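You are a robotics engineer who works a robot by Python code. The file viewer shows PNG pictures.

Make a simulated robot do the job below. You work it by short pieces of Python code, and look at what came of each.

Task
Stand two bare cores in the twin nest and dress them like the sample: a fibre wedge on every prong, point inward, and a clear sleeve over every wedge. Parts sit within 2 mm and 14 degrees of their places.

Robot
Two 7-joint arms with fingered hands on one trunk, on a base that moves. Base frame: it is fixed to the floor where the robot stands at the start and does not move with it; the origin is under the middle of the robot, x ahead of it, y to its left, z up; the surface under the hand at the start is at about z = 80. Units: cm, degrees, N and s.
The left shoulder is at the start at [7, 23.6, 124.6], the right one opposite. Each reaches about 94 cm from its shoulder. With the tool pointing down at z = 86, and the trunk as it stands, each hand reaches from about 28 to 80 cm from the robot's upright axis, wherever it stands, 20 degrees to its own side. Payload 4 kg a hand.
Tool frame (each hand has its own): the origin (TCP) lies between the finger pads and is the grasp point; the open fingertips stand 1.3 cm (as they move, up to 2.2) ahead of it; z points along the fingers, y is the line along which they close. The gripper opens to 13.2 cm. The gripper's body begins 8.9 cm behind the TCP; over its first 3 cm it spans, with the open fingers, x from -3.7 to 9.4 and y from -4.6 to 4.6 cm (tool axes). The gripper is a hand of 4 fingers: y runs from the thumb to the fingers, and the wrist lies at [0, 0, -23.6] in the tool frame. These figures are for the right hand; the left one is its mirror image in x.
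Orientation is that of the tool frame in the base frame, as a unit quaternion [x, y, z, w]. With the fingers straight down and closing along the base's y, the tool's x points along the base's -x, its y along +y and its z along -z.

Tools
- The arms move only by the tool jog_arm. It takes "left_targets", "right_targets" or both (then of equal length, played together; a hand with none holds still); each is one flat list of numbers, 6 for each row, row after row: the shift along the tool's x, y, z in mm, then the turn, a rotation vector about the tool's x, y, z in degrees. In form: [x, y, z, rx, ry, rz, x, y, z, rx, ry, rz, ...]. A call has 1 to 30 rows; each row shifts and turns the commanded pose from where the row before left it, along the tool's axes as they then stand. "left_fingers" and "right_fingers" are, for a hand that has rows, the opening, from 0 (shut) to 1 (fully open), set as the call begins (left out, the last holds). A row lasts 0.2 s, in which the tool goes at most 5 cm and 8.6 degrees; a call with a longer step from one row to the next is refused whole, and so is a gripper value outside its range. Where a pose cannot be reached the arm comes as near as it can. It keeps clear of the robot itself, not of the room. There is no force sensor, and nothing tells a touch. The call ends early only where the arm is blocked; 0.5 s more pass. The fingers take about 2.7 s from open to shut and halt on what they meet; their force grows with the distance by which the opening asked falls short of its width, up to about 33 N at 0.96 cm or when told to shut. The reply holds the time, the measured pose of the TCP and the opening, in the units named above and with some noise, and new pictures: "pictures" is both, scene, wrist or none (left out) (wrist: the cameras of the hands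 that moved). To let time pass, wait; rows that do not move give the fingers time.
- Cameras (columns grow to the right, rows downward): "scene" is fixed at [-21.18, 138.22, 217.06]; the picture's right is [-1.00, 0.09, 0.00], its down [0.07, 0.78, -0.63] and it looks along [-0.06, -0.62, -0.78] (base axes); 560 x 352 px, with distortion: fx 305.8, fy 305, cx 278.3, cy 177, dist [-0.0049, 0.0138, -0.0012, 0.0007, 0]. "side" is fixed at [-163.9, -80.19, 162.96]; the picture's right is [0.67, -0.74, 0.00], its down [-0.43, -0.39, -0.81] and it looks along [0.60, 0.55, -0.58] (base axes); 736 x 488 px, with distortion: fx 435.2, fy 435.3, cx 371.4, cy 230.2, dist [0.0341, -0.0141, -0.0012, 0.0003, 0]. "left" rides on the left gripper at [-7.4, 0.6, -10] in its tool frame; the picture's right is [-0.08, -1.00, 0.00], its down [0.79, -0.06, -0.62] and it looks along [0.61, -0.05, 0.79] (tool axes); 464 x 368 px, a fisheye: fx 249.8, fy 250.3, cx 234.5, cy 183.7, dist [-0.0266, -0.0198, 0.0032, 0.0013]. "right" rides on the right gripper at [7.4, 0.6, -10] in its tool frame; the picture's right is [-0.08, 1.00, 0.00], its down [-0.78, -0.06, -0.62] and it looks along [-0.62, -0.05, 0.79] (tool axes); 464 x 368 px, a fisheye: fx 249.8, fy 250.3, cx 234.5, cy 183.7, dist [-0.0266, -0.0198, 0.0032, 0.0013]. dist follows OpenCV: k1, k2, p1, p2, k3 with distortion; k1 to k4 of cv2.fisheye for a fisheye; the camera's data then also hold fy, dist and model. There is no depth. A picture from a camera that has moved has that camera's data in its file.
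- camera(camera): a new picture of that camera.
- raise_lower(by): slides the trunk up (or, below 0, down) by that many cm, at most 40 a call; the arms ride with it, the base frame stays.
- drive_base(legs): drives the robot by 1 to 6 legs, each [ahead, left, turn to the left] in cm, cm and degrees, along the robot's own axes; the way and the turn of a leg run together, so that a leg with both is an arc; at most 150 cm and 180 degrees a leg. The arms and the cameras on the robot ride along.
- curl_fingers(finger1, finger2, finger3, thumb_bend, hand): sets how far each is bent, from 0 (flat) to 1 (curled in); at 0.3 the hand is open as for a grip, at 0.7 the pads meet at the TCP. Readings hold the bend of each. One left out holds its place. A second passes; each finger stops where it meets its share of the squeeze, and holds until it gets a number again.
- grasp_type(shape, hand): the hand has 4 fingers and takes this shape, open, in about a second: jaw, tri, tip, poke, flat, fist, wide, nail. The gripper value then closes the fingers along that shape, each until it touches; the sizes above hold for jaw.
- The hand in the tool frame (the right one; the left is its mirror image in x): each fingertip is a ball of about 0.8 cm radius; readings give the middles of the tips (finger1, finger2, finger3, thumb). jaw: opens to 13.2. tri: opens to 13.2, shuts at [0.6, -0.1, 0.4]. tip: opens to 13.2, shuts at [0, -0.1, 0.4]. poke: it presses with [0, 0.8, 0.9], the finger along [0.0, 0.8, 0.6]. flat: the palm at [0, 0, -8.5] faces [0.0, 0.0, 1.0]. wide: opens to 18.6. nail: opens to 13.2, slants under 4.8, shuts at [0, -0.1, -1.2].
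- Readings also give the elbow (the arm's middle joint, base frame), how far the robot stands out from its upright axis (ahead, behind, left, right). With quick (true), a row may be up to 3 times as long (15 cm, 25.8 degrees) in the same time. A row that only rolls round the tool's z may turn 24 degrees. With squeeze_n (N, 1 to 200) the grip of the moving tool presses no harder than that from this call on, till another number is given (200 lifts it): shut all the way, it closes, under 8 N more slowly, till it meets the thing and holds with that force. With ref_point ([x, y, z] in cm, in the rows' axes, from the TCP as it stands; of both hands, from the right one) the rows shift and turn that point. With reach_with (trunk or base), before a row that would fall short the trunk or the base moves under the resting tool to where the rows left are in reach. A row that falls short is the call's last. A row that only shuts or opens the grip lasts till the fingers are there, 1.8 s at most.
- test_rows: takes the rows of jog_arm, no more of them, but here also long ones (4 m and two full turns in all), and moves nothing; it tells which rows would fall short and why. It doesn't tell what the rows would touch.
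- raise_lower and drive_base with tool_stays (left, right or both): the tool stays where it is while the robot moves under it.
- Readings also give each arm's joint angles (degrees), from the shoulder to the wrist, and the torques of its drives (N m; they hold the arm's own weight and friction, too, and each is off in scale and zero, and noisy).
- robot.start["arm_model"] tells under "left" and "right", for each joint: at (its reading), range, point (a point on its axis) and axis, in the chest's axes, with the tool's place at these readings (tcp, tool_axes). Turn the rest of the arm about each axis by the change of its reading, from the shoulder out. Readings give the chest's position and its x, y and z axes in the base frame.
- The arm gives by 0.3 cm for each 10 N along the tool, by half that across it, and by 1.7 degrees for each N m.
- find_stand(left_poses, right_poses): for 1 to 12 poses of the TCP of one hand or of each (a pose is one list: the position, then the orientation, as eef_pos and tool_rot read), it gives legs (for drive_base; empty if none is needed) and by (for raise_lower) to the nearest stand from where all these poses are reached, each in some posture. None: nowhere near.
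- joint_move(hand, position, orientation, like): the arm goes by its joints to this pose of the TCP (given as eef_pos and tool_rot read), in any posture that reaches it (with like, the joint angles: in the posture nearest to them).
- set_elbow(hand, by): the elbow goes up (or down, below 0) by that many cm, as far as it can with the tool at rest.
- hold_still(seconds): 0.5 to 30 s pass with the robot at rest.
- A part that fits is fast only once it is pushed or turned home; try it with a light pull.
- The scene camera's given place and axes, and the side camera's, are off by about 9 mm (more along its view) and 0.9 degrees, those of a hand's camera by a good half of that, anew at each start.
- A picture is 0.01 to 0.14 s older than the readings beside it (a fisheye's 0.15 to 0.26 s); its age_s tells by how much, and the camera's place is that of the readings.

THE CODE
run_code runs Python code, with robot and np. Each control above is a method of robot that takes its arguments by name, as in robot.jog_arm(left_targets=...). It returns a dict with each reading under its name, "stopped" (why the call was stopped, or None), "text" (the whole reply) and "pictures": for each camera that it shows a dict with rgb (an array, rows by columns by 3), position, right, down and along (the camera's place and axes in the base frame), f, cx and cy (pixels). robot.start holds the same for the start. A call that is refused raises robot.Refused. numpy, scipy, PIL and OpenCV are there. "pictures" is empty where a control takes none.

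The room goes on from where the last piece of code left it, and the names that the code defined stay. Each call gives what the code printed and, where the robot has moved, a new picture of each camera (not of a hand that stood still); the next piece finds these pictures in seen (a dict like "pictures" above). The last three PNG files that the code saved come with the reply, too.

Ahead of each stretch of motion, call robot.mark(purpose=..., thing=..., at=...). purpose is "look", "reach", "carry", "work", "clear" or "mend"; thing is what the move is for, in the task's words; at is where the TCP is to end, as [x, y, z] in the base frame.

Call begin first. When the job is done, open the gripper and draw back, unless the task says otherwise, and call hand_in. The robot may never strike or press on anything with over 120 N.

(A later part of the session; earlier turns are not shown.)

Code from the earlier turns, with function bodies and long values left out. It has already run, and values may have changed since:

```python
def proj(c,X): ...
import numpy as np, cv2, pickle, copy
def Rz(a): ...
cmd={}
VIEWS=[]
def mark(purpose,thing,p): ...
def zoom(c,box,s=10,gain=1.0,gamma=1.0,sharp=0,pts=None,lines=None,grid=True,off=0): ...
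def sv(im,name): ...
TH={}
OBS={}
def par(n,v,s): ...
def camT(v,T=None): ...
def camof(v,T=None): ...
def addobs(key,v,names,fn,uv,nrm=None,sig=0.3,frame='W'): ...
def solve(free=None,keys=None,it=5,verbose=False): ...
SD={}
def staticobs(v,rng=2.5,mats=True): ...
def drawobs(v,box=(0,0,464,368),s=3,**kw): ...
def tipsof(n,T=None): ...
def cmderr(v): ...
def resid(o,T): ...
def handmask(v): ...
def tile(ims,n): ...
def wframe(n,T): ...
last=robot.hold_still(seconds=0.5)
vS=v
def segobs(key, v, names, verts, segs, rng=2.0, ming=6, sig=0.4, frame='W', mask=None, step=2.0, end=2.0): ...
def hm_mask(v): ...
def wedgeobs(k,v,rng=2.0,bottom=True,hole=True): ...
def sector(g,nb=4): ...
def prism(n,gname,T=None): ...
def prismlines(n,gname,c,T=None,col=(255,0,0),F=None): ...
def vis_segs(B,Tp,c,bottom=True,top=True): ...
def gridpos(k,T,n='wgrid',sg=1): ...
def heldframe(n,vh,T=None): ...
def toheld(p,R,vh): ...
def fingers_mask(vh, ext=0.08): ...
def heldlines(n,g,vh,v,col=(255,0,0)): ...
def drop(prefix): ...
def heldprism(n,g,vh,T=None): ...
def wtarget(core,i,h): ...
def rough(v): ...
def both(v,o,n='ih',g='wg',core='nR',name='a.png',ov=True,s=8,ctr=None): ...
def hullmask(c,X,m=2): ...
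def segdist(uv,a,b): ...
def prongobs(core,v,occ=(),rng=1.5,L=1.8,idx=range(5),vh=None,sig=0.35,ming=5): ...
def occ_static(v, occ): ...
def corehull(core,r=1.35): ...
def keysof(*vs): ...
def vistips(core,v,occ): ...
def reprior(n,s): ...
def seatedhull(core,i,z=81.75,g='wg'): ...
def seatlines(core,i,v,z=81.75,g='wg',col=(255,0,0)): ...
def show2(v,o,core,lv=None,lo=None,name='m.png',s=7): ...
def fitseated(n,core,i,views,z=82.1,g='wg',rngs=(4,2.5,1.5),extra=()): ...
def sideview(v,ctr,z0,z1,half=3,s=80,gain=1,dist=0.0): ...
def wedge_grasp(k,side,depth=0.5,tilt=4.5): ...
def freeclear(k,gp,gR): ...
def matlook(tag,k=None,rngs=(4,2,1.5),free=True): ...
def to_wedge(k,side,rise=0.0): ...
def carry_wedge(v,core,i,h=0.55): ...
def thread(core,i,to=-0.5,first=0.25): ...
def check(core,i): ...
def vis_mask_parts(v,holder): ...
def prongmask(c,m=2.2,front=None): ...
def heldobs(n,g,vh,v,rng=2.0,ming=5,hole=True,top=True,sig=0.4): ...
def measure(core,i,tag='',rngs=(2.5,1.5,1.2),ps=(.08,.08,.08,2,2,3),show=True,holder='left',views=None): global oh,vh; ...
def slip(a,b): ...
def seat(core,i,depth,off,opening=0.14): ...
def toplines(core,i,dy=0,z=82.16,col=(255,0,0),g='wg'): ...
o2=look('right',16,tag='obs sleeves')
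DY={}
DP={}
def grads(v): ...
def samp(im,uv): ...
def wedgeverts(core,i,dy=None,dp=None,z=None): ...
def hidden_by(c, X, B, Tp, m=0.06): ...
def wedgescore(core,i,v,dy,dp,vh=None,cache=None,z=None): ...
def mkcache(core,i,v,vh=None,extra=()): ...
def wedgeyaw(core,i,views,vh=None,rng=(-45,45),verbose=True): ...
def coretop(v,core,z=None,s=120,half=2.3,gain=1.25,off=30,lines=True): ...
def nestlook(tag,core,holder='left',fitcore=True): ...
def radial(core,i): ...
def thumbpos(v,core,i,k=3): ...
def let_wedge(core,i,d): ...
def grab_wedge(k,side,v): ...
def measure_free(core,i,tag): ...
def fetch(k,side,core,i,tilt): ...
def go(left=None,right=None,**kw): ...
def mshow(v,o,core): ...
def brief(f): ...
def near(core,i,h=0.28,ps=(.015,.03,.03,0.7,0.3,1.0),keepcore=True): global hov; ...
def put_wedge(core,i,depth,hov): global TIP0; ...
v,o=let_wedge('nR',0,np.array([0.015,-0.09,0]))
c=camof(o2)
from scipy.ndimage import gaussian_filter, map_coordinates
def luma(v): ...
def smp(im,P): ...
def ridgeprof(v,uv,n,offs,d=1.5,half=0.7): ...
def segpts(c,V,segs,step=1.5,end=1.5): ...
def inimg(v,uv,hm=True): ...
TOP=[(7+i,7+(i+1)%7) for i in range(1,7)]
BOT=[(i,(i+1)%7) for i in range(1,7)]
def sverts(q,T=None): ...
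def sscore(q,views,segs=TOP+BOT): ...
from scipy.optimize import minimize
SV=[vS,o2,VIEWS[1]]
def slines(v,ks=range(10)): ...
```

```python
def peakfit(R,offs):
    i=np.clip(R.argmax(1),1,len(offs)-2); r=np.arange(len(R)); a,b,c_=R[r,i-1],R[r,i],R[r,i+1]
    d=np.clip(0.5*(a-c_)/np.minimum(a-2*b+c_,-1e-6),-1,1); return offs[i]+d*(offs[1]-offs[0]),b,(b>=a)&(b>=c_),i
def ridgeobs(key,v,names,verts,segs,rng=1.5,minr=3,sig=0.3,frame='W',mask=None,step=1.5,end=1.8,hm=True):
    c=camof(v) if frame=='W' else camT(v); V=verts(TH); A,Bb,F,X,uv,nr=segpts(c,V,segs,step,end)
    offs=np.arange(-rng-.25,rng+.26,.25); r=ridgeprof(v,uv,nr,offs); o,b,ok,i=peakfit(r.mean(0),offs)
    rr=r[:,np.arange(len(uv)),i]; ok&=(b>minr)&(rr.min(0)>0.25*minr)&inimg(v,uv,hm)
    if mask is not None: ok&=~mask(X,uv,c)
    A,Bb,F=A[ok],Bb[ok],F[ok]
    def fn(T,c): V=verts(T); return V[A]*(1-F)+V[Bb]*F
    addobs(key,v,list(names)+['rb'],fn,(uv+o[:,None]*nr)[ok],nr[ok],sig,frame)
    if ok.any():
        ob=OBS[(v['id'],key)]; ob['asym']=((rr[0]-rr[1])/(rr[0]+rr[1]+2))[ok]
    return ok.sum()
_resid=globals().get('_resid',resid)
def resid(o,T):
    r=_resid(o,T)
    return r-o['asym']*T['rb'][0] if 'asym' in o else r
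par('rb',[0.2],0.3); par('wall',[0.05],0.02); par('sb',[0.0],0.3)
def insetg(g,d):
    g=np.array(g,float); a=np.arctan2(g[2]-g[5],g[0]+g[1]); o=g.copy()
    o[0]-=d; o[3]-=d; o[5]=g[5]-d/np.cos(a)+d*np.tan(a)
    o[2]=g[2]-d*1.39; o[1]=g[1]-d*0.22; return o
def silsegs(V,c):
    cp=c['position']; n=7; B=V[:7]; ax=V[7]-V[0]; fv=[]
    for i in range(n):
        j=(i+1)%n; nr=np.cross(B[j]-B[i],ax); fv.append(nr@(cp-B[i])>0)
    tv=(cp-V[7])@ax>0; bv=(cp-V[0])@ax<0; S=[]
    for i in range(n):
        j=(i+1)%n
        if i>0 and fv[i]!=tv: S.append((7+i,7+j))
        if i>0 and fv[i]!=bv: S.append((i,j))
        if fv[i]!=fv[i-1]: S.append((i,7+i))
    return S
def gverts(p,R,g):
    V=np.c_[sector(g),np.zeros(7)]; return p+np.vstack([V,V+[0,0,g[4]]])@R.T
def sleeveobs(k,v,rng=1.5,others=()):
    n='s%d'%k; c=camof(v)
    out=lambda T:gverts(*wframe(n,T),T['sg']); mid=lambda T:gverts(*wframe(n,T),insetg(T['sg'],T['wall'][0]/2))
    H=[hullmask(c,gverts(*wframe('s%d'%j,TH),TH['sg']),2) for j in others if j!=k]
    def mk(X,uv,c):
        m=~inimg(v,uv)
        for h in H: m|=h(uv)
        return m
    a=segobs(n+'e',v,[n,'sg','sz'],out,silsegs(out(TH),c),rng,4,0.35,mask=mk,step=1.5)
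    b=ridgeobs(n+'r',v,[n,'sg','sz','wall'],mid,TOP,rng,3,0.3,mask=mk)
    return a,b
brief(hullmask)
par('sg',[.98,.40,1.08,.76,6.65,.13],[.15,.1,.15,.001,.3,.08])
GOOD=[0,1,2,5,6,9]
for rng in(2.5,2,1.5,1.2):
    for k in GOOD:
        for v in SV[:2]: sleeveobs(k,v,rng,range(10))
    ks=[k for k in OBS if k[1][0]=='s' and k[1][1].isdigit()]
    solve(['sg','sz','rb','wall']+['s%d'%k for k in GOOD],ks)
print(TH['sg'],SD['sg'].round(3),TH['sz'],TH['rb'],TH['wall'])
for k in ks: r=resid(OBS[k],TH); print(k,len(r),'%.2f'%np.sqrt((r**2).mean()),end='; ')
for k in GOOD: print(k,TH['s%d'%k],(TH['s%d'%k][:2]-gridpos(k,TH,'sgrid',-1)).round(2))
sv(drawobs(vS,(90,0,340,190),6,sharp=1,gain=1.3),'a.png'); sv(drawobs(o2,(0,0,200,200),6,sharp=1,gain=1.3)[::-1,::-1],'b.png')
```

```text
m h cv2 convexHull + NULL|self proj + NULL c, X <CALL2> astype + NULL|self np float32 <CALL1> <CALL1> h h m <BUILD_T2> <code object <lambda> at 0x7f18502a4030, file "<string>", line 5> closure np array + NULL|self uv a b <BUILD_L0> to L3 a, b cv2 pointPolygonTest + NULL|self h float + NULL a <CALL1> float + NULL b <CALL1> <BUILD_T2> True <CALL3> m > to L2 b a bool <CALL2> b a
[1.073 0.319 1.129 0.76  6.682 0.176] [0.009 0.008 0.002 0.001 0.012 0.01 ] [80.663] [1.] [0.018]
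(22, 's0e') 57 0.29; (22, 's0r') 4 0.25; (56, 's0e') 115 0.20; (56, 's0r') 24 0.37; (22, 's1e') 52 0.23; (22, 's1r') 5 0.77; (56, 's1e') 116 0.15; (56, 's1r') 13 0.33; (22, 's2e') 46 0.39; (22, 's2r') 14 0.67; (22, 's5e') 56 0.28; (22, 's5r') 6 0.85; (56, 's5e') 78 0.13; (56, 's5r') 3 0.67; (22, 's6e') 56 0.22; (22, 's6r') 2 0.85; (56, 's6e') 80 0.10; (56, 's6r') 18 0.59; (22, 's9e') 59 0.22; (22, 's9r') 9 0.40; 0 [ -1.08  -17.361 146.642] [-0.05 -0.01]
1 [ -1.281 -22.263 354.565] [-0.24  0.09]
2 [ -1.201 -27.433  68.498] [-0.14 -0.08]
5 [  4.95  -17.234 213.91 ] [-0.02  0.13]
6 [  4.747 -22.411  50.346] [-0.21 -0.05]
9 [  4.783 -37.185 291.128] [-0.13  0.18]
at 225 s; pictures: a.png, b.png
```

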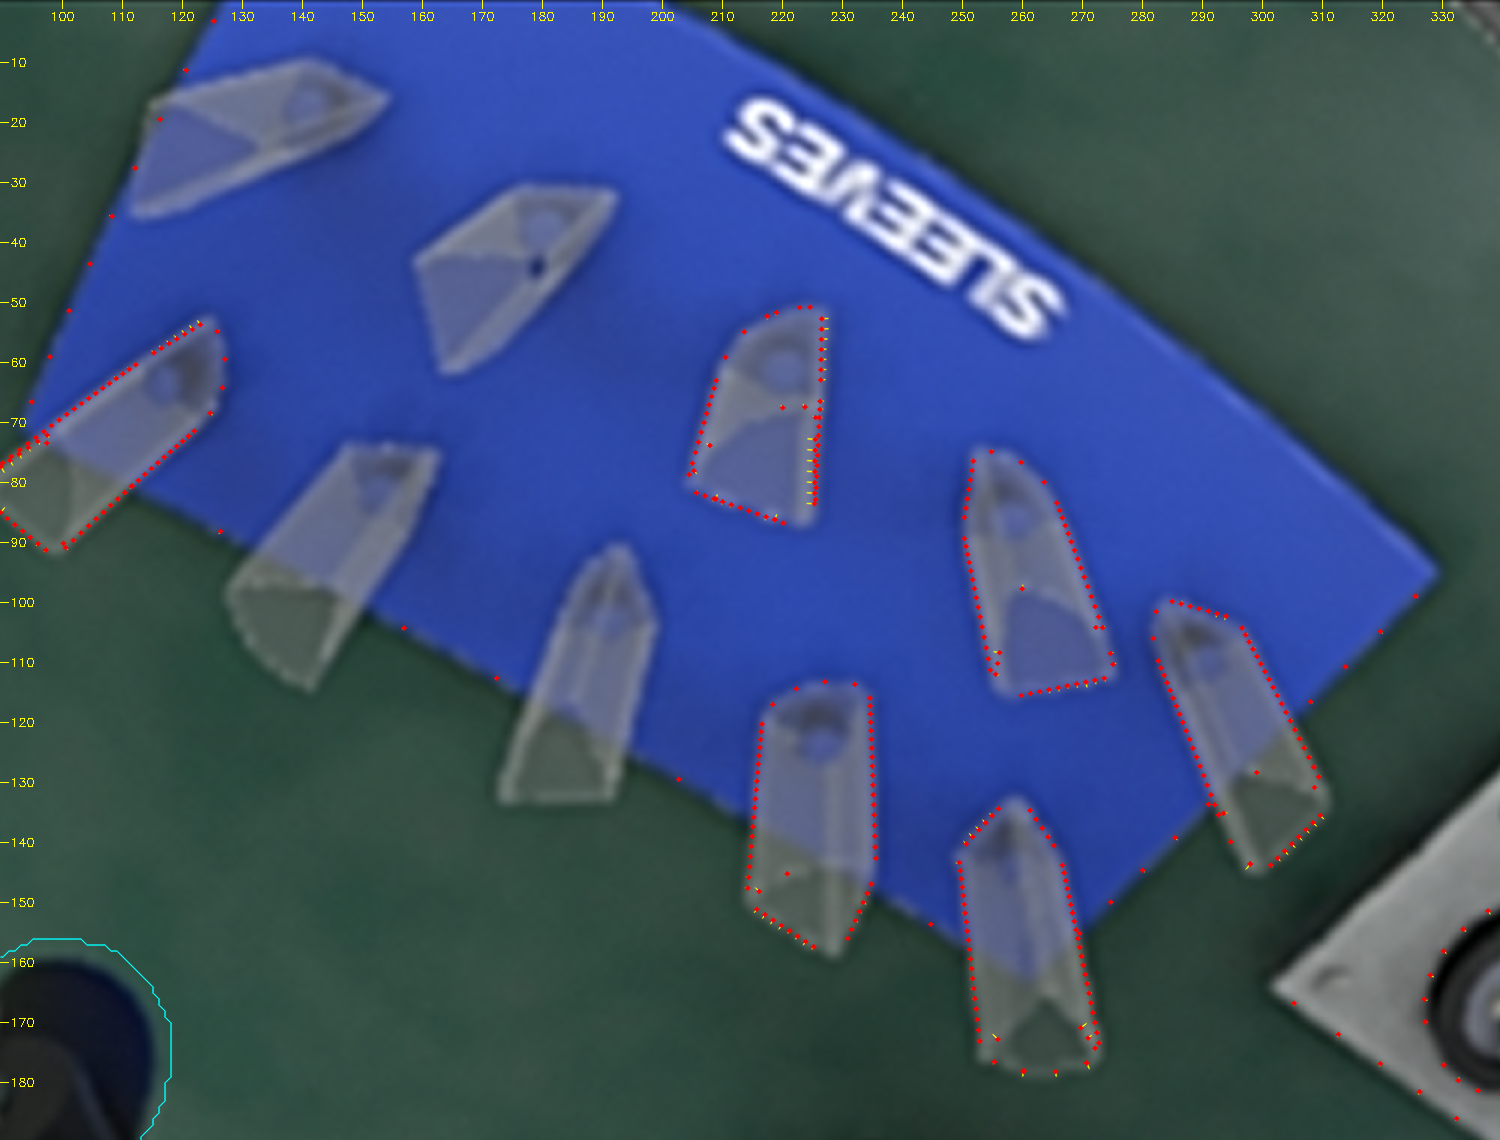

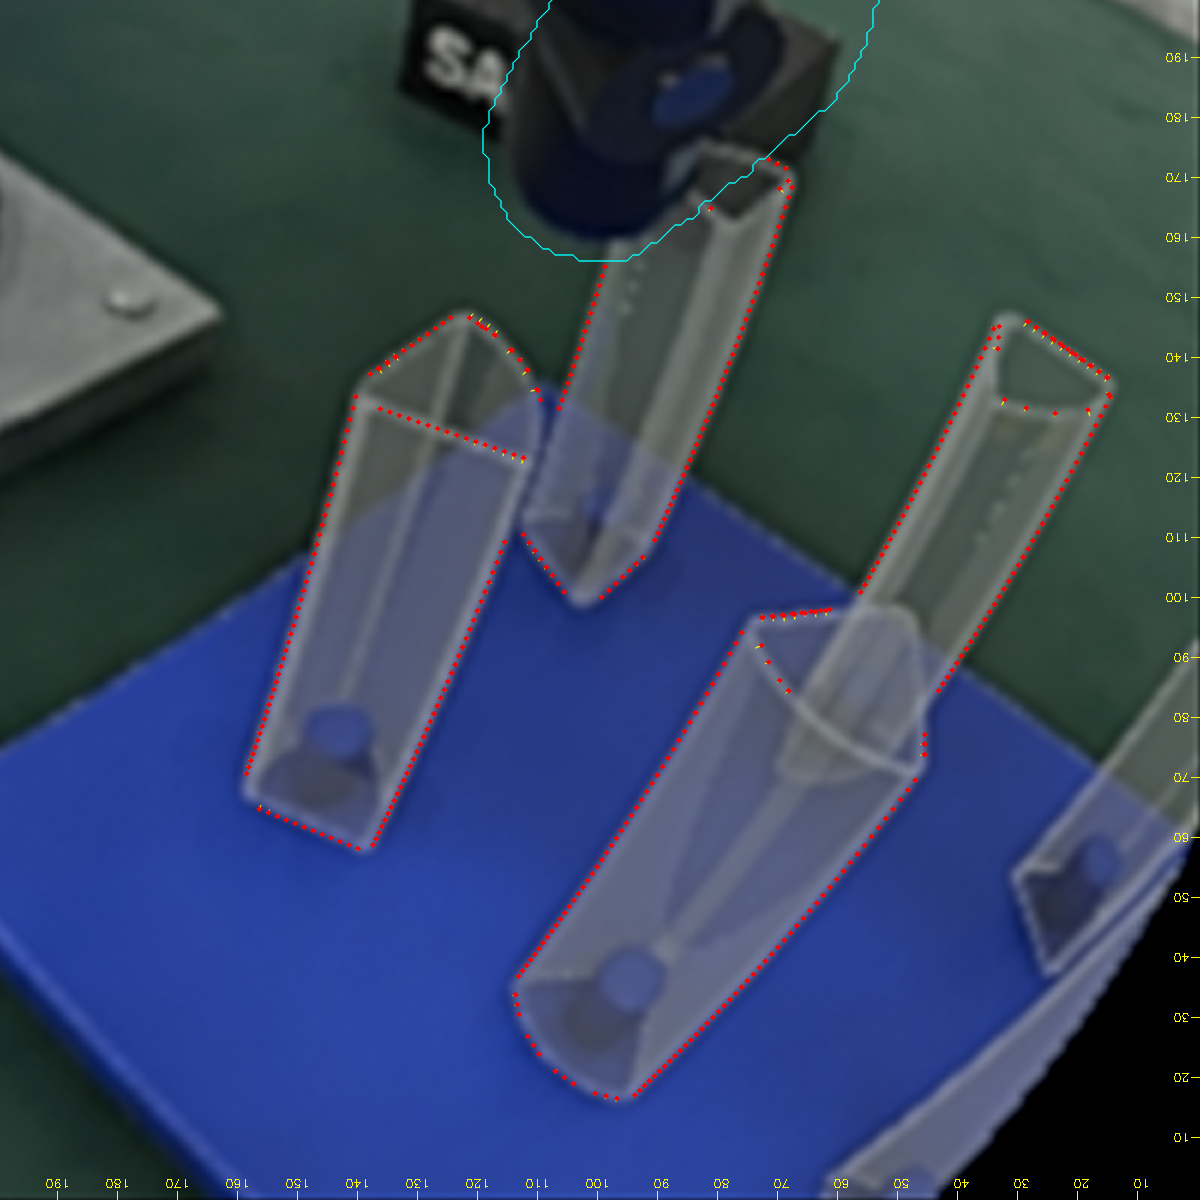

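```python
print(TH['rL'],TH['rR'],TH['ring'],TH['plate'],TH['cg'],TH['nL'],TH['nR'])
S=np.array([18.9,-9.4,87.]); L=[]
for vv in VIEWS:
    if 'v%d'%vv['id'] in TH:
        c=camof(vv); u_=proj(c,S); dd=np.linalg.norm(c['position']-S)
        if 25<u_[0]<440 and 25<u_[1]<340 and dd<30 and inimg(vv,u_[None])[0]: L.append((round(dd,1),vv['id'],vv['tag'],c['position'].round(1),u_.round()))
for l in sorted(L)[:25]: print(l)
ids=[171,167,159,109]
ims=[]
for l in sorted(L)[:1]+[l for l in L if l[1] in (171,157,107,131)]:
    vv=VIEWS[l[1]]; u_=l[4].astype(int); x0=int(np.clip(u_[0]-55,0,354)); y0=int(np.clip(u_[1]-55,0,258))
    ims.append(zoom(vv,(x0,y0,x0+110,y0+110),5,sharp=1,gain=1.2,grid=False))
sv(tile(ims,3),'a.png')
```

```text
[0.113 4.689] [ 0.086 -4.307] [2.018 2.898 0.885 2.063] [ 0.106  0.19  81.121  4.162  9.901 -0.21 ] [1.978 0.38  1.148 6.735] [ 0.055  4.656 81.146  0.001 -0.003 34.977] [ 0.06  -4.25  81.165  0.     0.    13.6  ]
Traceback (most recent call last):
  File "code125", line 13, in <module>
    sv(tile(ims,3),'a.png')
       ~~~~^^^^^^^
  File "code32", line 12, in tile
    h=max(i.shape[0] for i in ims); w=max(i.shape[1] for i in ims)
ValueError: max() iterable argument is empty
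at 225 s; pictures: none, as the robot has not moved
```

```python
L=[]
for vv in VIEWS:
    if 'v%d'%vv['id'] in TH:
        c=camof(vv); u_=proj(c,S); dd=np.linalg.norm(c['position']-S)
        if 5<u_[0]<459 and 5<u_[1]<363 and dd<40 and vv['hand']=='left' or vv['id'] in(1,22): L.append((round(dd,1),vv['id'],vv['tag'],c['position'].round(1),u_.round()))
for l in sorted(L)[:12]: print(l)
ims=[]
for l in [l for l in L if l[1] in (171,167,135,145,107,93)]:
    vv=VIEWS[l[1]]; u_=l[4].astype(int); x0=int(np.clip(u_[0]-50,0,364)); y0=int(np.clip(u_[1]-50,0,268))
    ims.append(zoom(vv,(x0,y0,x0+100,y0+100),5,sharp=1,gain=1.2,grid=False)); print(l)
sv(tile(ims,3),'a.png')
```

```text
(np.float64(21.2), 167, 'deep nR0', array([  2.4, -11.3, 100.2]), array([31., 33.]))
(np.float64(21.2), 169, 'deep b', array([  2.3, -11.5, 100. ]), array([28., 36.]))
(np.float64(21.9), 165, 'in nR0', array([  2.4, -11.1, 101.3]), array([40., 28.]))
(np.float64(22.3), 171, 'up nR0', array([  2.3, -11.2, 101.7]), array([43., 28.]))
(np.float64(22.4), 163, 'near', array([  2.7, -11.2, 102.3]), array([46., 25.]))
(np.float64(22.6), 161, 'hover nR0', array([  2.5, -11.6, 102.5]), array([42., 28.]))
(np.float64(31.8), 9, 'atA', array([23.8, 20.5, 96.7]), array([418., 280.]))
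(np.float64(31.9), 91, 'deep nL2', array([-1. , 12. , 99.8]), array([399., 278.]))
(np.float64(32.0), 10, 'gripA', array([24. , 20.7, 96.5]), array([418., 282.]))
(np.float64(32.6), 89, 'in nL2', array([ -1.1,  12. , 101.4]), array([397., 269.]))
(np.float64(32.7), 93, 'up nL2', array([ -1.1,  12. , 101.4]), array([397., 267.]))
(np.float64(33.0), 83, 'hover c', array([ -0.9,  12.2, 102.2]), array([394., 268.]))
(np.float64(32.7), 93, 'up nL2', array([ -1.1,  12. , 101.4]), array([397., 267.]))
(np.float64(21.2), 167, 'deep nR0', array([  2.4, -11.3, 100.2]), array([31., 33.]))
(np.float64(22.3), 171, 'up nR0', array([  2.3, -11.2, 101.7]), array([43., 28.]))
at 225 s; pictures: a.png
```

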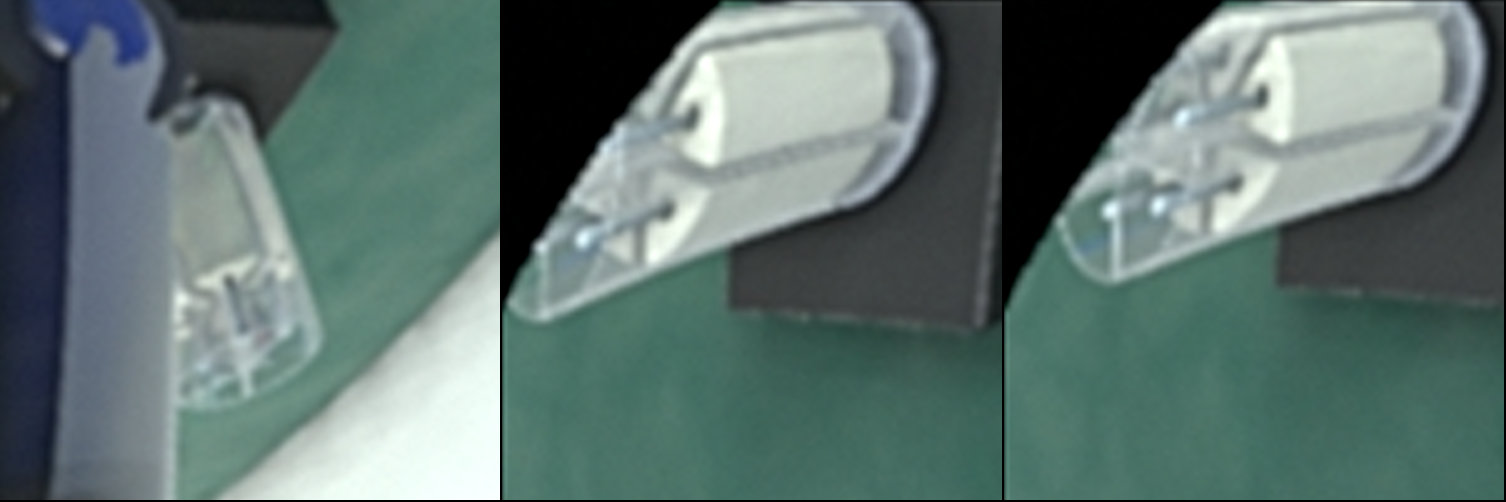

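```python
g=TH['sg'].copy(); dl=0.12
par('sg',[g[0]-dl,g[1]+dl,g[2],g[3]+dl,g[4],g[5]],[.05,.05,.05,.001,.1,.04]); par('wall',[0.04],0.003)
for k in GOOD:
    q=TH['s%d'%k].copy(); q[:2]+=dl*Rz(q[2])[:2,0]; par('s%d'%k,q,[.3,.3,10])
D=np.array([TH['s%d'%k][:2]-gridpos(k,TH,'sgrid',-1) for k in GOOD]); print(D.round(2)); dg=D.mean(0)
def gradscore(V,v):
    c=camof(v); A,Bb,F,X,uv,nr=segpts(c,V,silsegs(V,c),1.5,1.0); ok=inimg(v,uv)
    ctr=proj(c,V).mean(0); nr=nr*np.sign(((uv-ctr)*nr).sum(1))[:,None]; im=v['rgbf'][...,0]
    s=np.clip(smp(im,uv-0.8*nr)-smp(im,uv+1.4*nr),-10,60)[ok].mean() if ok.sum()>5 else 0
    A,Bb,F,X,uv,nr=segpts(c,V,[t for t in TOP if t not in silsegs(V,c)],1.5,1.0); ok=inimg(v,uv)
    ctr=proj(c,V[7:]).mean(0); nr=nr*np.sign(((uv-ctr)*nr).sum(1))[:,None]
    s2=np.clip(smp(im,uv+0.3*nr)-smp(im,uv-1.8*nr),-10,40)[ok].mean() if ok.sum()>3 else 0
    return s+0.5*s2
for k in range(10):
    g0=gridpos(k,TH,'sgrid',-1)+dg; ys=np.arange(0,360,4.)
    Sc=np.array([sum(gradscore(gverts(np.r_[g0,TH['sz'][0]],Rz(y),TH['sg']),v) for v in (vS,VIEWS[1])) for y in ys])
    i=Sc.argmax(); far=np.abs((ys-ys[i]+180)%360-180)>40; j=np.argmax(np.where(far,Sc,-1e9))
    print(k,ys[i],'%.1f'%Sc[i],'next',ys[j],'%.1f'%Sc[j],'had %.0f'%TH['s%d'%k][2])
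    if k not in GOOD: par('s%d'%k,np.r_[g0,ys[i]],[.05,.05,10])
    else: par('s%d'%k,TH['s%d'%k],[.3,.3,10])
for rng in(2,1.5,1.2):
    for k in range(10):
        for v in SV[:2]: sleeveobs(k,v,rng,range(10))
    ks=[k for k in OBS if k[1][0]=='s' and k[1][1].isdigit()]
    solve(['sg','sz','rb']+['s%d'%k for k in range(10)],ks)
print(TH['sg'],TH['sz'],TH['rb'])
for k in range(10): print(k,TH['s%d'%k],(TH['s%d'%k][:2]-gridpos(k,TH,'sgrid',-1)-dg).round(2))
def slines(v,ks=range(10)):
    c=camof(v); return [proj(c,gverts(*wframe('s%d'%k,TH),TH['sg'])[[a,b]]) for k in ks for a,b in TOP+BOT+[(7,8),(0,1)]]
sv(zoom(vS,(80,0,340,190),6,sharp=1,gain=1.3,grid=False,lines=slines(vS)),'a.png')
```

```text
[[-0.15  0.06]
 [-0.12  0.08]
 [-0.1   0.03]
 [-0.12  0.06]
 [-0.13  0.05]
 [-0.09  0.07]]
0 144.0 65.4 next 12.0 53.4 had 147
1 356.0 68.1 next 124.0 49.7 had 355
2 64.0 62.7 next 292.0 43.0 had 68
3 260.0 68.2 next 32.0 53.3 had 78
4 236.0 66.2 next 0.0 56.9 had 351
5 212.0 72.3 next 108.0 53.3 had 214
6 44.0 61.3 next 156.0 49.6 had 50
7 88.0 66.6 next 320.0 56.4 had 336
8 152.0 71.1 next 36.0 51.3 had 34
9 296.0 62.4 next 184.0 53.3 had 291
[0.947 0.444 1.131 0.88  6.681 0.176] [80.666] [0.935]
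0 [ -1.186 -17.294 146.523] [-0.04 -0.  ]
1 [ -1.16  -22.277 354.178] [0.   0.02]
2 [ -1.153 -27.318  68.69 ] [ 0.02 -0.02]
3 [ -1.205 -32.314 259.513] [-0.02 -0.02]
4 [ -1.231 -37.312 231.062] [-0.03 -0.02]
5 [  4.846 -17.306 214.069] [-0.01  0.  ]
6 [  4.821 -22.317  50.623] [-0.02 -0.01]
7 [  4.798 -27.313  90.266] [-0.03 -0.  ]
8 [  4.817 -32.315 152.212] [ 0.01 -0.01]
9 [  4.826 -37.306 291.463] [0.03 0.  ]
at 225 s; pictures: a.png
```

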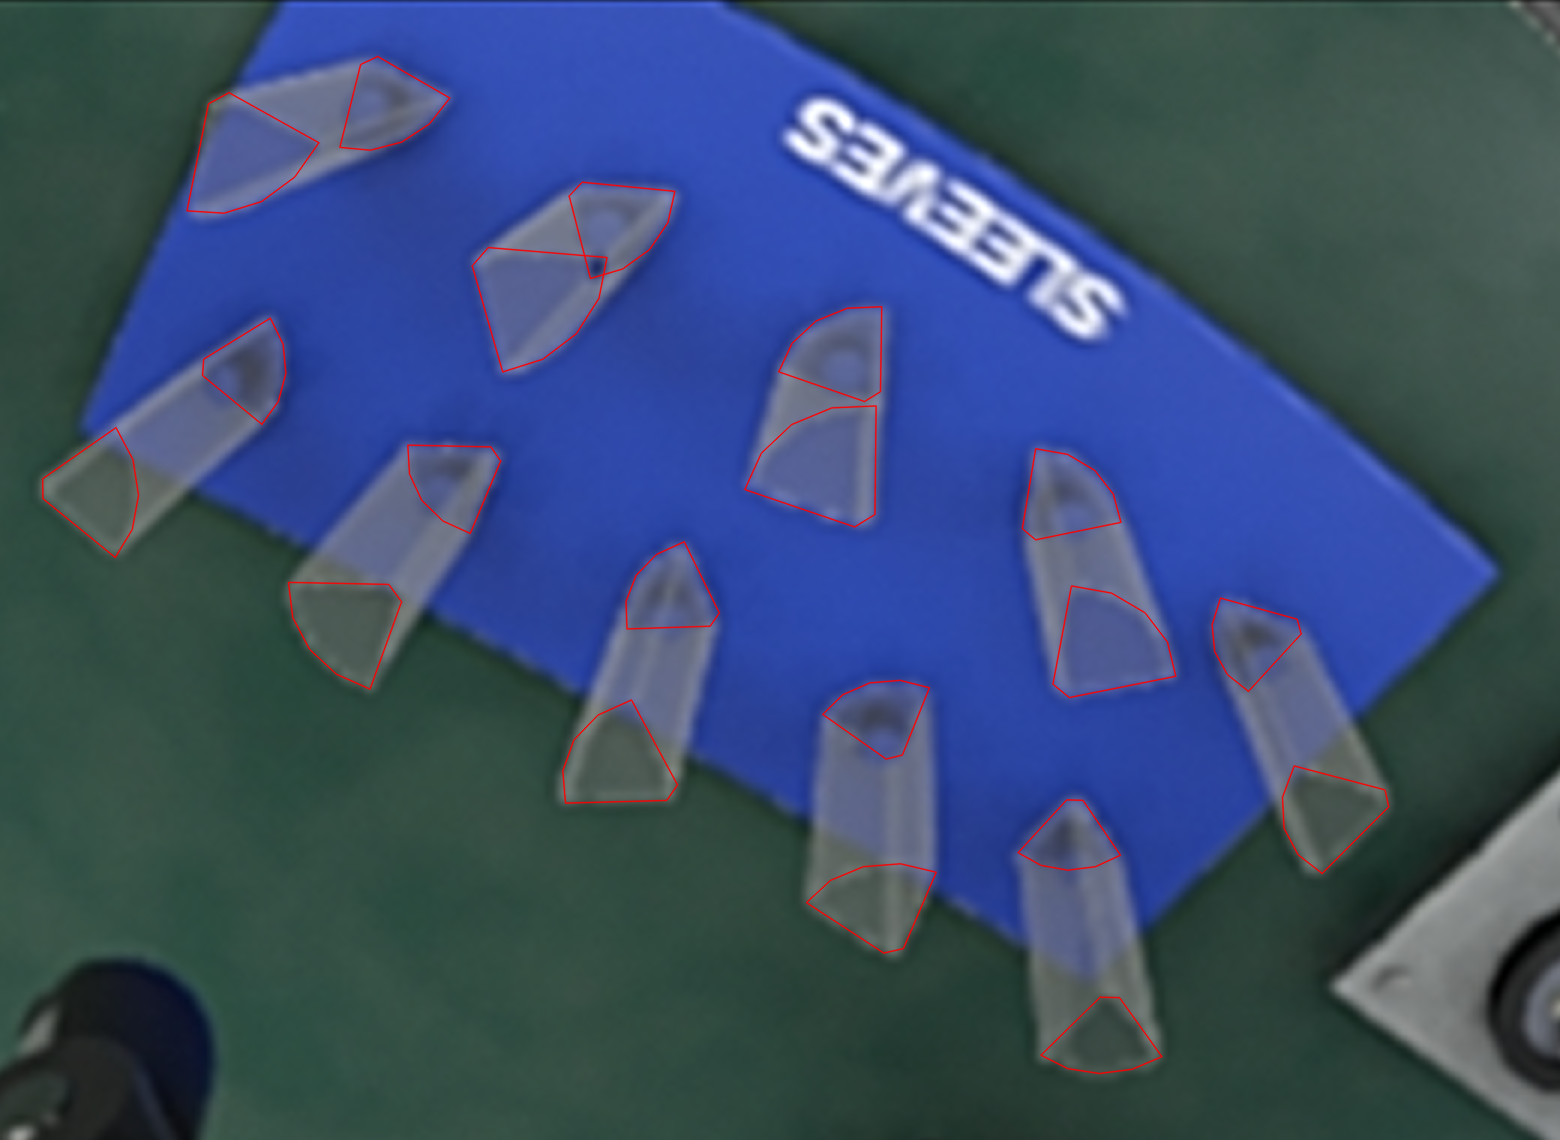

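```python
for k in [k for k in OBS if k[1][0]=='s' and k[1][1].isdigit()]: pass
v=VIEWS[171]; DY[('nR',1)]=-10.; DP[('nR',1)]=np.zeros(2)
u,t=radial('nR',1); p0,R0=cmd['left']; e,er=cmderr(v)
ft=np.array(last['left_fingertips'][1]); print(ft)
Tt=tipsof('nR')[1]+1.85*u-0.08*t; Tt[2]=85.3
pt=Tt-R0@ft-e; print(pt,p0, 'thumb',pt+e+R0@np.array(last['left_fingertips'][3]))
mark('mend','fibre wedge',pt)
go(left=[(np.r_[pt[:2]-0.4*u[:2],p0[2]-0.3],R0,1.2),(np.r_[pt[:2],p0[2]-1.5],R0,1.2),(pt+[0,0,1.0],R0,1.2),(pt,R0,0.6)],ease=False,pad=3)
v,o=nestlook('finger by R1','nR'); print(thumbpos(v,'nR',1,1))
for j in (0,1,2): wedgeyaw('nR',j,[v,o],v,rng=(-25,20))
mshow(v,o,'nR')
```

```text
[0.01 1.64 0.52]
[-0.806 -1.734 85.568] [ 1.567 -4.114 91.312] thumb [-3.136 -1.889 85.226]
left t 227.4 at [-1.11 -1.5  85.41] yaw -79.3 err [-0.31  0.23 -0.16] [-0.12 -0.16 -0.13] grip 1.9 q [106.6, 1.9, -123.6, 106.4, -56.4, 1.6, -157.2]
Traceback (most recent call last):
  File "code128", line 9, in <module>
    v,o=nestlook('finger by R1','nR'); print(thumbpos(v,'nR',1,1))
        ~~~~~~~~^^^^^^^^^^^^^^^^^^^^^
  File "code69", line 9, in nestlook
    staticobs(vv,rng); [OBS.pop((vv['id'],k),None) for k in('rL1','rR1')]
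    ~~~~~~~~~^^^^^^^^
TypeError: 'numpy.ndarray' object is not callable
at 228 s; pictures: scene, left, side
```

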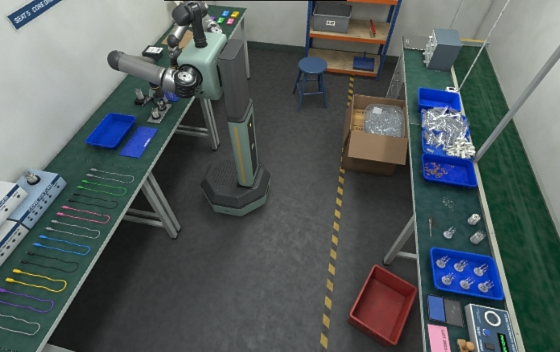

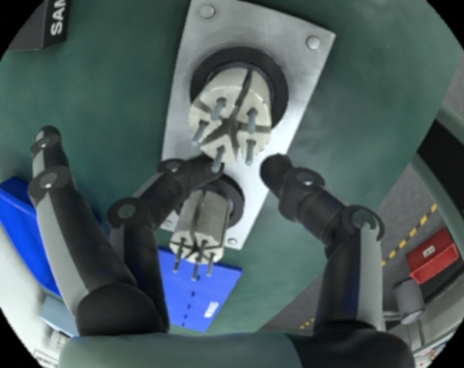

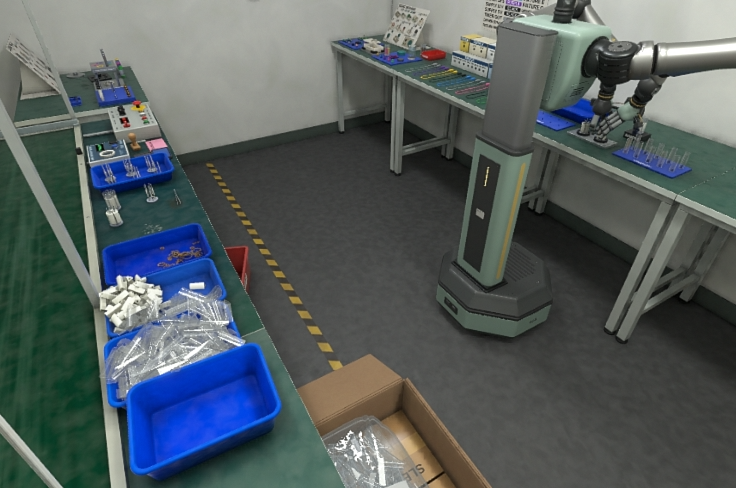

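```python
import types
def allnames(co):
    s=set(co.co_names)
    for c in co.co_consts:
        if isinstance(c,types.CodeType): s|=allnames(c)
    return s
bad={}
for n,f in list(globals().items()):
    if isinstance(f,types.FunctionType) and f.__globals__ is globals():
        for m in allnames(f.__code__):
            if m in globals() and not callable(globals()[m]) and not isinstance(globals()[m],types.ModuleType): bad.setdefault(m,[]).append(n)
for m in bad: print(m,type(globals()[m]).__name__,bad[m][:8])
brief(staticobs)
```

```text
robot Robot ['snap', 'mark', 'go', '_go']
AM dict ['fk', 'ik']
x dict ['ik', 'blob', 'wedgeyaw']
r_ OptimizeResult ['ik', 'rectfn', 'ringfn', 'holeobs', 'wframe', 'wedge_grasp', 'toheld', 'measure']
RW ndarray ['toW', 'toB', 'poseW', 'camW', 'chestW']
OW ndarray ['toW', 'toB']
cmd dict ['plan', 'go', 'look', 'to_wedge', 'grab_wedge', 'carry_wedge', 'seat', 'put_wedge']
last dict ['look', 'ikW', 'grab_wedge', '_go']
VIEWS list ['look']
TH dict ['par', 'toolof', 'mount', 'solve', 'edgeobs', 'drawobs', 'tipsof', 'corelines']
PR dict ['par', 'solve', 'reprior']
NOM dict ['tool0', 'mount']
OBS dict ['addobs', 'solve', 'edgeobs', 'drawobs', 'profile', '_addobs', 'locate', 'segobs']
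SD dict ['solve', 'heldcore', 'measure', 'fitseated']
far ndarray ['staticobs']
FL ndarray ['heldframe', 'toheld']
oh dict ['measure', 'nestlook']
CR dict ['measure', 'matlook', 'check', 'nestlook', 'let_wedge']
vh dict ['measure', 'thread', 'measure_free', 'put_wedge', 'near']
LEFT list ['freeclear', 'matlook', 'grab_wedge']
E0 dict ['matlook', 'to_wedge', 'grab_wedge']
W9OK bool ['matlook']
EN ndarray ['carry_wedge']
DONE dict ['check', 'coretop', 'mkcache', 'let_wedge']
ZW float ['coretop', 'wedgeverts']
DY dict ['wedgeverts', 'wedgeyaw', 'let_wedge']
DP dict ['wedgeverts', 'wedgeyaw']
TIP0 ndarray ['measure_free', 'put_wedge']
LOG list ['_go']
hov dict ['near']
BOT list ['slines']
TOP list ['slines', 'sleeveobs', 'gradscore']
rectfn + NULL 'plate' <CALL1> f edgeobs + NULL 'plate' v 'plate' <BUILD_L1> f -1 rng 10 far + NULL f -0.05 <CALL2> ('pol', 'rng', 'ming', 'sel') <CALL_KW8> ('rL', 'rR') to L4 n (0, 1) to L3 inner edgeobs + NULL n str + NULL inner <CALL1> + v, n 'ring' 'plate' <BUILD_L3> ringfn + NULL n, inner <CALL2> 1 min + NULL rng 3 <CALL2> 10 ('pol', 'rng', 'ming') <CALL_KW7> to L2 to L1 mats to L7 ('matW', 'matS') to L6 n rectfn + NULL n <CALL1> f edgeobs + NULL n, v n <BUILD_L1> f (0, -0.5, 1) -1 rng 12 far + NULL f -0.05 <CALL2> ('w', 'pol', 'rng', 'ming', 'sel') <CALL_KW9> to L5 None None
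at 228 s; pictures: none, as the robot has not moved
```

```python
def far(f,th):
    def sel(X,uv,c):
        d=c['position']-X; return (d*f(TH,c)[2]).sum(1)/np.linalg.norm(d,axis=1)<th
    return sel
old={k:OBS[k] for k in keysof(vS)}; print({k[1]:len(o_['uv']) for k,o_ in old.items() if k[1][0]!='s'})
staticobs(vS,1.5); print({k[1]:(len(OBS[k]['uv']),round(float(np.sqrt((resid(OBS[k],TH)**2).mean())),2)) for k in keysof(vS) if k[1][0]!='s'})
for k in keysof(vS): OBS.pop(k)
OBS.update(old)
v,o=nestlook('finger by R1','nR'); print(thumbpos(v,'nR',1,1))
for j in (0,1,2,3,4): wedgeyaw('nR',j,[v,o],v,rng=(-25,20))
mshow(v,o,'nR')
```

```text
{'plate': 7, 'rR0': 15, 'matS': 25}
{'plate': (7, 0.06), 'rR0': (15, 0.09), 'matS': (24, 0.11), 'rR1': (14, 0.59)}
finger by R1 [ 0.017 -4.28  81.165  0.001 -0.004 13.295] cmderr [-0.391  0.156 -0.143]
[ 1.904 -0.191 85.077]
nR 0 turn 8.2 shift [ 0.   -0.05] score 29.7 next 21.4
nR 1 turn -3.4 shift [0.01 0.06] score 30.1 next 21.6
nR 2 turn 0.7 shift [0.02 0.04] score 27.0 next 21.4
nR 3 turn -5.1 shift [ 0.03 -0.03] score 33.4 next 27.7
nR 4 turn -1.0 shift [-0.01  0.01] score 39.1 next 26.9
at 228 s; pictures: c.png
```

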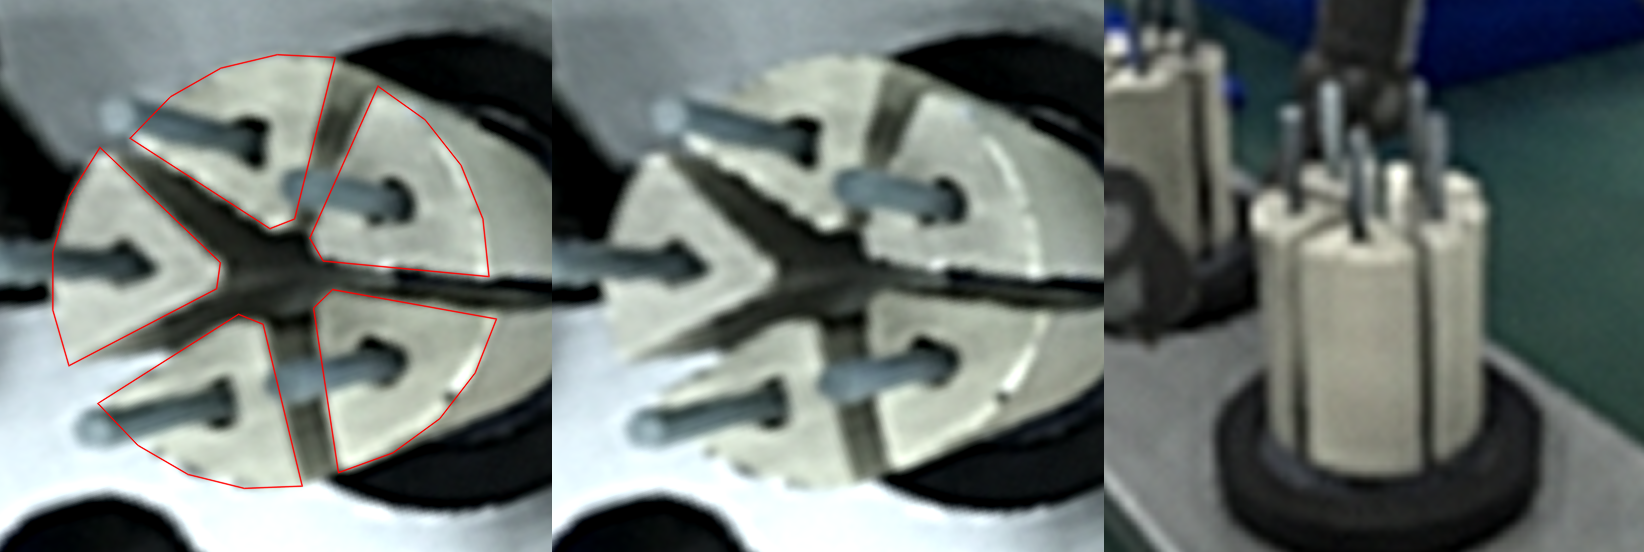

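```python
TH['nR'][:]=[0.03,-4.27,81.165,0,0,13.4]
u,t=radial('nR',0); p0,R0=cmd['left']; e,er=cmderr(v); C_=np.r_[TH['nR'][:2],0]
fo_=np.array([-0.05,3.19,0.43]); th_=np.array([0.01,-3.41,0.42])
def atfinger(ang,r,z=85.25):
    T_=C_+r*Rz(ang)[:,0]; T_[2]=z; return T_-R0@fo_-e
Tt=tipsof('nR')[0]+1.8*u+0.05*t; Tt[2]=85.25; pt=Tt-R0@fo_-e
W_=[atfinger(58,3.45),atfinger(35,3.3),pt]
for w_ in [p0]+W_: print(w_.round(2),'finger r %.2f thumb r %.2f'%(np.linalg.norm((w_+e+R0@fo_-C_)[:2]),np.linalg.norm((w_+e+R0@th_-C_)[:2])))
mark('mend','fibre wedge',pt)
go(left=[(p0+[0,0.03,0.05],R0,0.02),(W_[0],R0,0.5),(W_[1],R0,0.7),(pt,R0,0.5)],lf=0.37,ease=False,pad=3)
v,o=nestlook('finger by R0','nR'); print(thumbpos(v,'nR',0,1))
for j in (0,1,2,3,4): wedgeyaw('nR',j,[v,o],v,rng=(-25,20))
mshow(v,o,'nR')
```

```text
[-0.81 -1.73 85.57] finger r 3.79 thumb r 4.97
[-0.92 -2.06 85.5 ] finger r 3.45 thumb r 4.95
[-0.04 -3.09 85.5 ] finger r 3.30 thumb r 3.83
[ 0.11 -4.25 85.5 ] finger r 2.95 thumb r 3.63
left t 230.9 at [-0.26 -4.09 85.4 ] yaw -79.3 err [-0.37  0.16 -0.1 ] [-0.12 -0.16 -0.13] grip 4.83 q [105.8, -1.8, -122.7, 101.2, -57.0, 3.8, -157.8]
finger by R0 [ 0.024 -4.296 81.166 -0.    -0.003 14.054] cmderr [-0.358  0.05  -0.076]
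[ 1.786  0.014 85.211]
nR 0 turn 6.7 shift [-0.04 -0.03] score 16.6 next 13.8
nR 1 turn 1.2 shift [-0.01  0.07] score 23.9 next 20.4
nR 2 turn -1.1 shift [0.02 0.07] score 26.8 next 21.8
nR 3 turn -8.8 shift [0.05 0.01] score 39.0 next 27.4
nR 4 turn -2.4 shift [-0.02  0.02] score 39.3 next 29.2
at 231 s; pictures: scene, left, side, c.png
```

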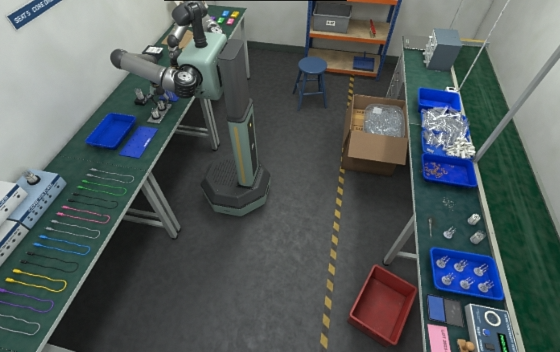

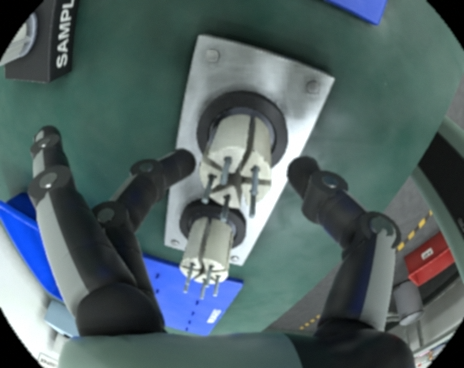

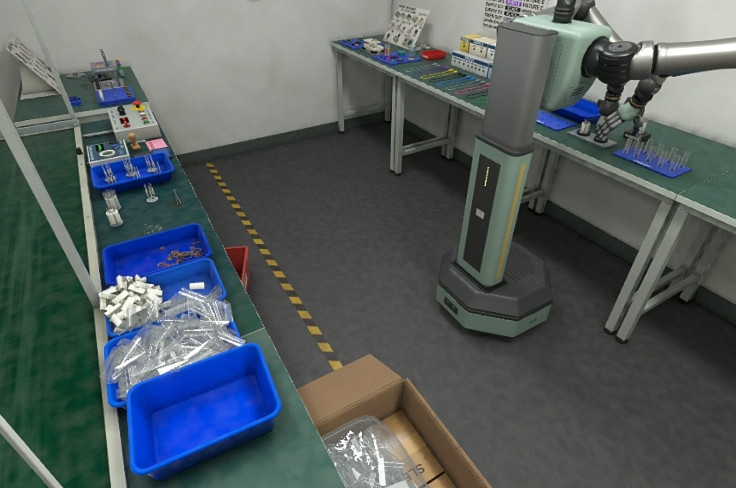

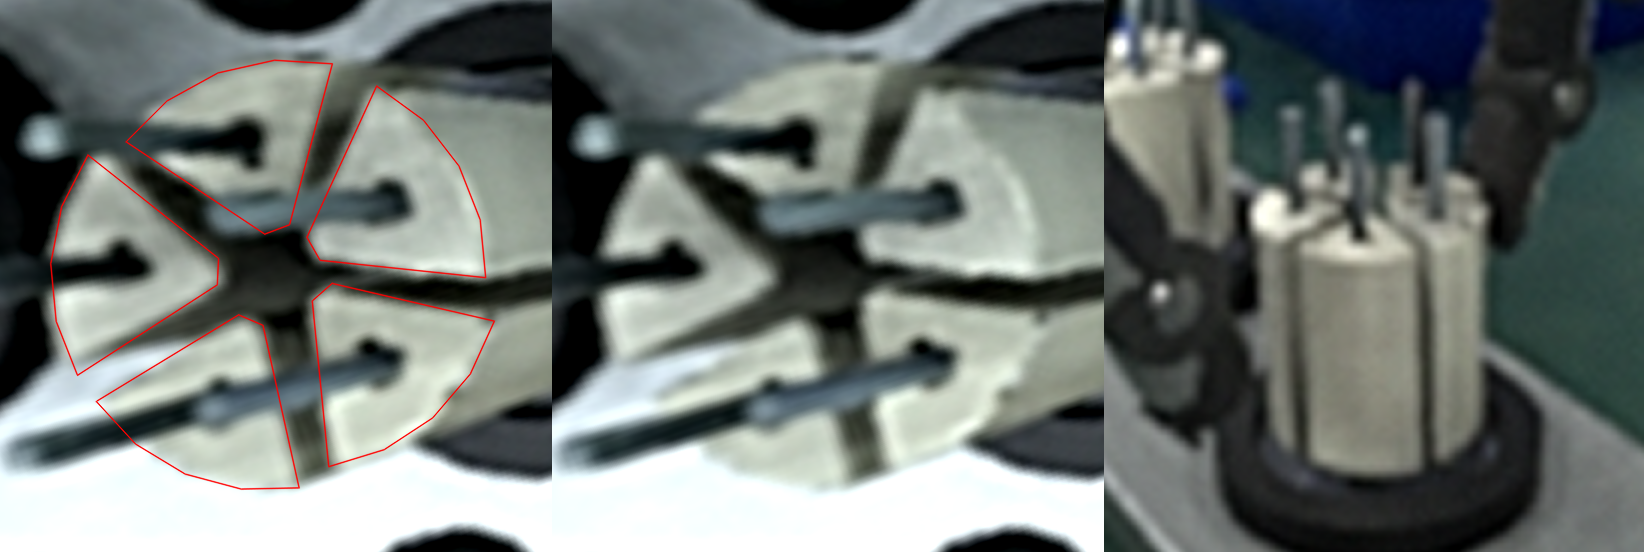

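```python
u,t=radial('nR',0); tp=thumbpos(v,'nR',0,1); p0,R0=cmd['left']
a=p0+(1.56-tp[0])*u+(0.06-tp[1])*t; b=p0+(1.37-tp[0])*u+(0.02-tp[1])*t
go(left=[(a,R0,0.2),(b,R0,0.1)],ease=False,pad=3)
v,o=nestlook('touch R0','nR',fitcore=False); print(thumbpos(v,'nR',0,1))
for j in (0,1,4): wedgeyaw('nR',j,[v,o],v,rng=(-25,20))
mshow(v,o,'nR')
```

```text
left t 232.4 at [-0.51 -4.2  85.44] yaw -79.3 err [-0.21  0.14 -0.06] [-0.02 -0.22 -0.12] grip 4.83 q [105.7, -1.9, -122.6, 101.8, -57.1, 3.5, -157.3]
touch R0 [ 0.024 -4.296 81.166 -0.    -0.003 14.054] cmderr [-0.318  0.092 -0.109]
[ 1.419  0.05  85.175]
nR 0 turn 8.6 shift [ 0.   -0.04] score 20.4 next 17.4
nR 1 turn -1.5 shift [0.03 0.09] score 26.8 next 21.0
nR 4 turn -2.8 shift [0. 0.] score 39.9 next 31.9
at 232 s; pictures: scene, left, side, c.png
```

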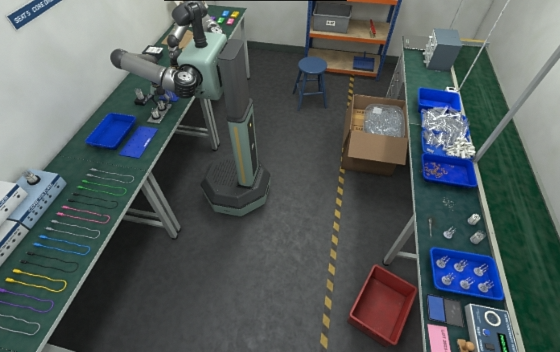

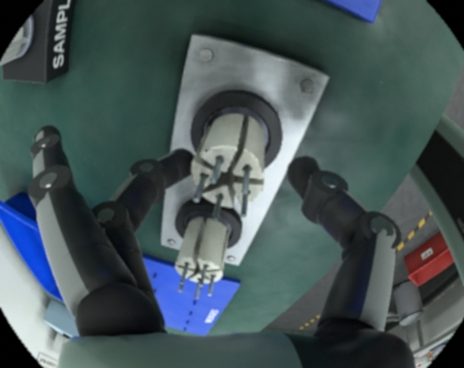

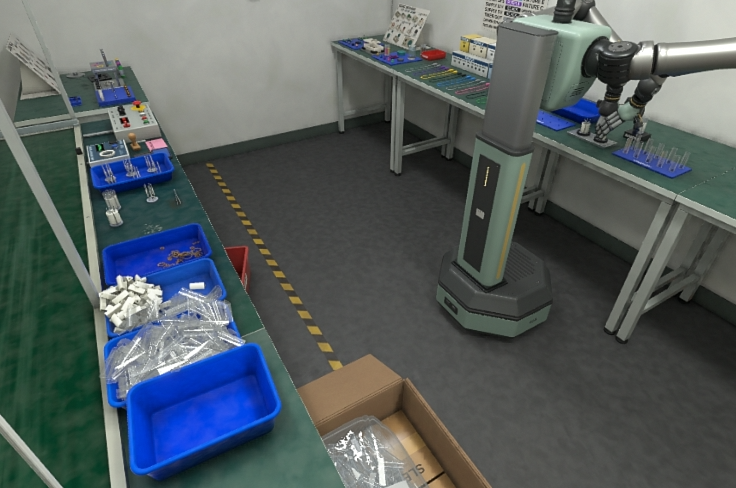

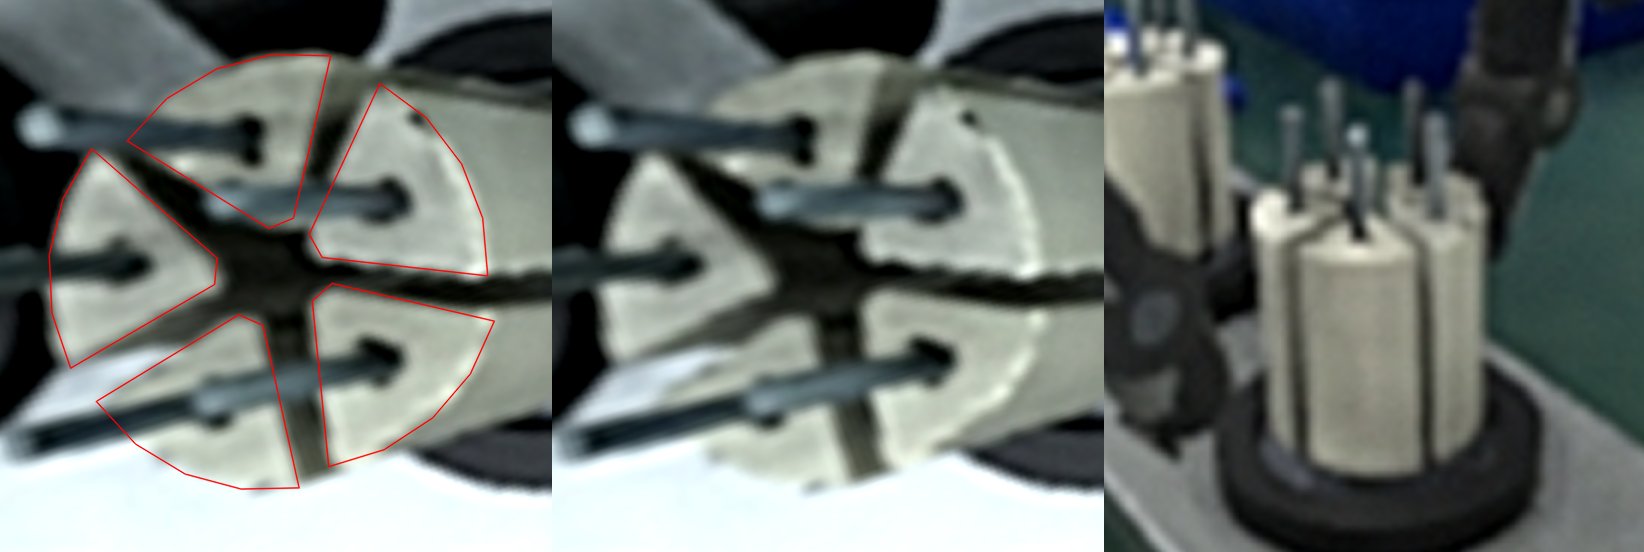

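```python
p0,R0=cmd['left']
go(left=[(p0-0.06*u-0.02*t,R0,0.06),(p0-0.07*u-0.10*t,R0,0.04)],ease=False,pad=3)
v,o=nestlook('stroke R0','nR',fitcore=False); print(thumbpos(v,'nR',0,1))
for j in (0,1,4): wedgeyaw('nR',j,[v,o],v,rng=(-25,20))
mshow(v,o,'nR')
```

```text
left t 233.9 at [-0.7  -4.32 85.45] yaw -79.3 err [-0.36  0.14 -0.05] [-0.02 -0.22 -0.12] grip 4.83 q [105.8, -1.9, -122.5, 101.9, -57.2, 3.5, -157.2]
stroke R0 [ 0.024 -4.296 81.166 -0.    -0.003 14.054] cmderr [-0.317  0.165 -0.012]
[ 1.368  0.022 85.271]
nR 0 turn 8.7 shift [-0.04 -0.05] score 20.5 next 14.9
nR 1 turn -1.7 shift [0.03 0.07] score 26.7 next 20.7
nR 4 turn -0.9 shift [-0.03  0.  ] score 39.0 next 28.0
at 234 s; pictures: scene, side, c.png
```

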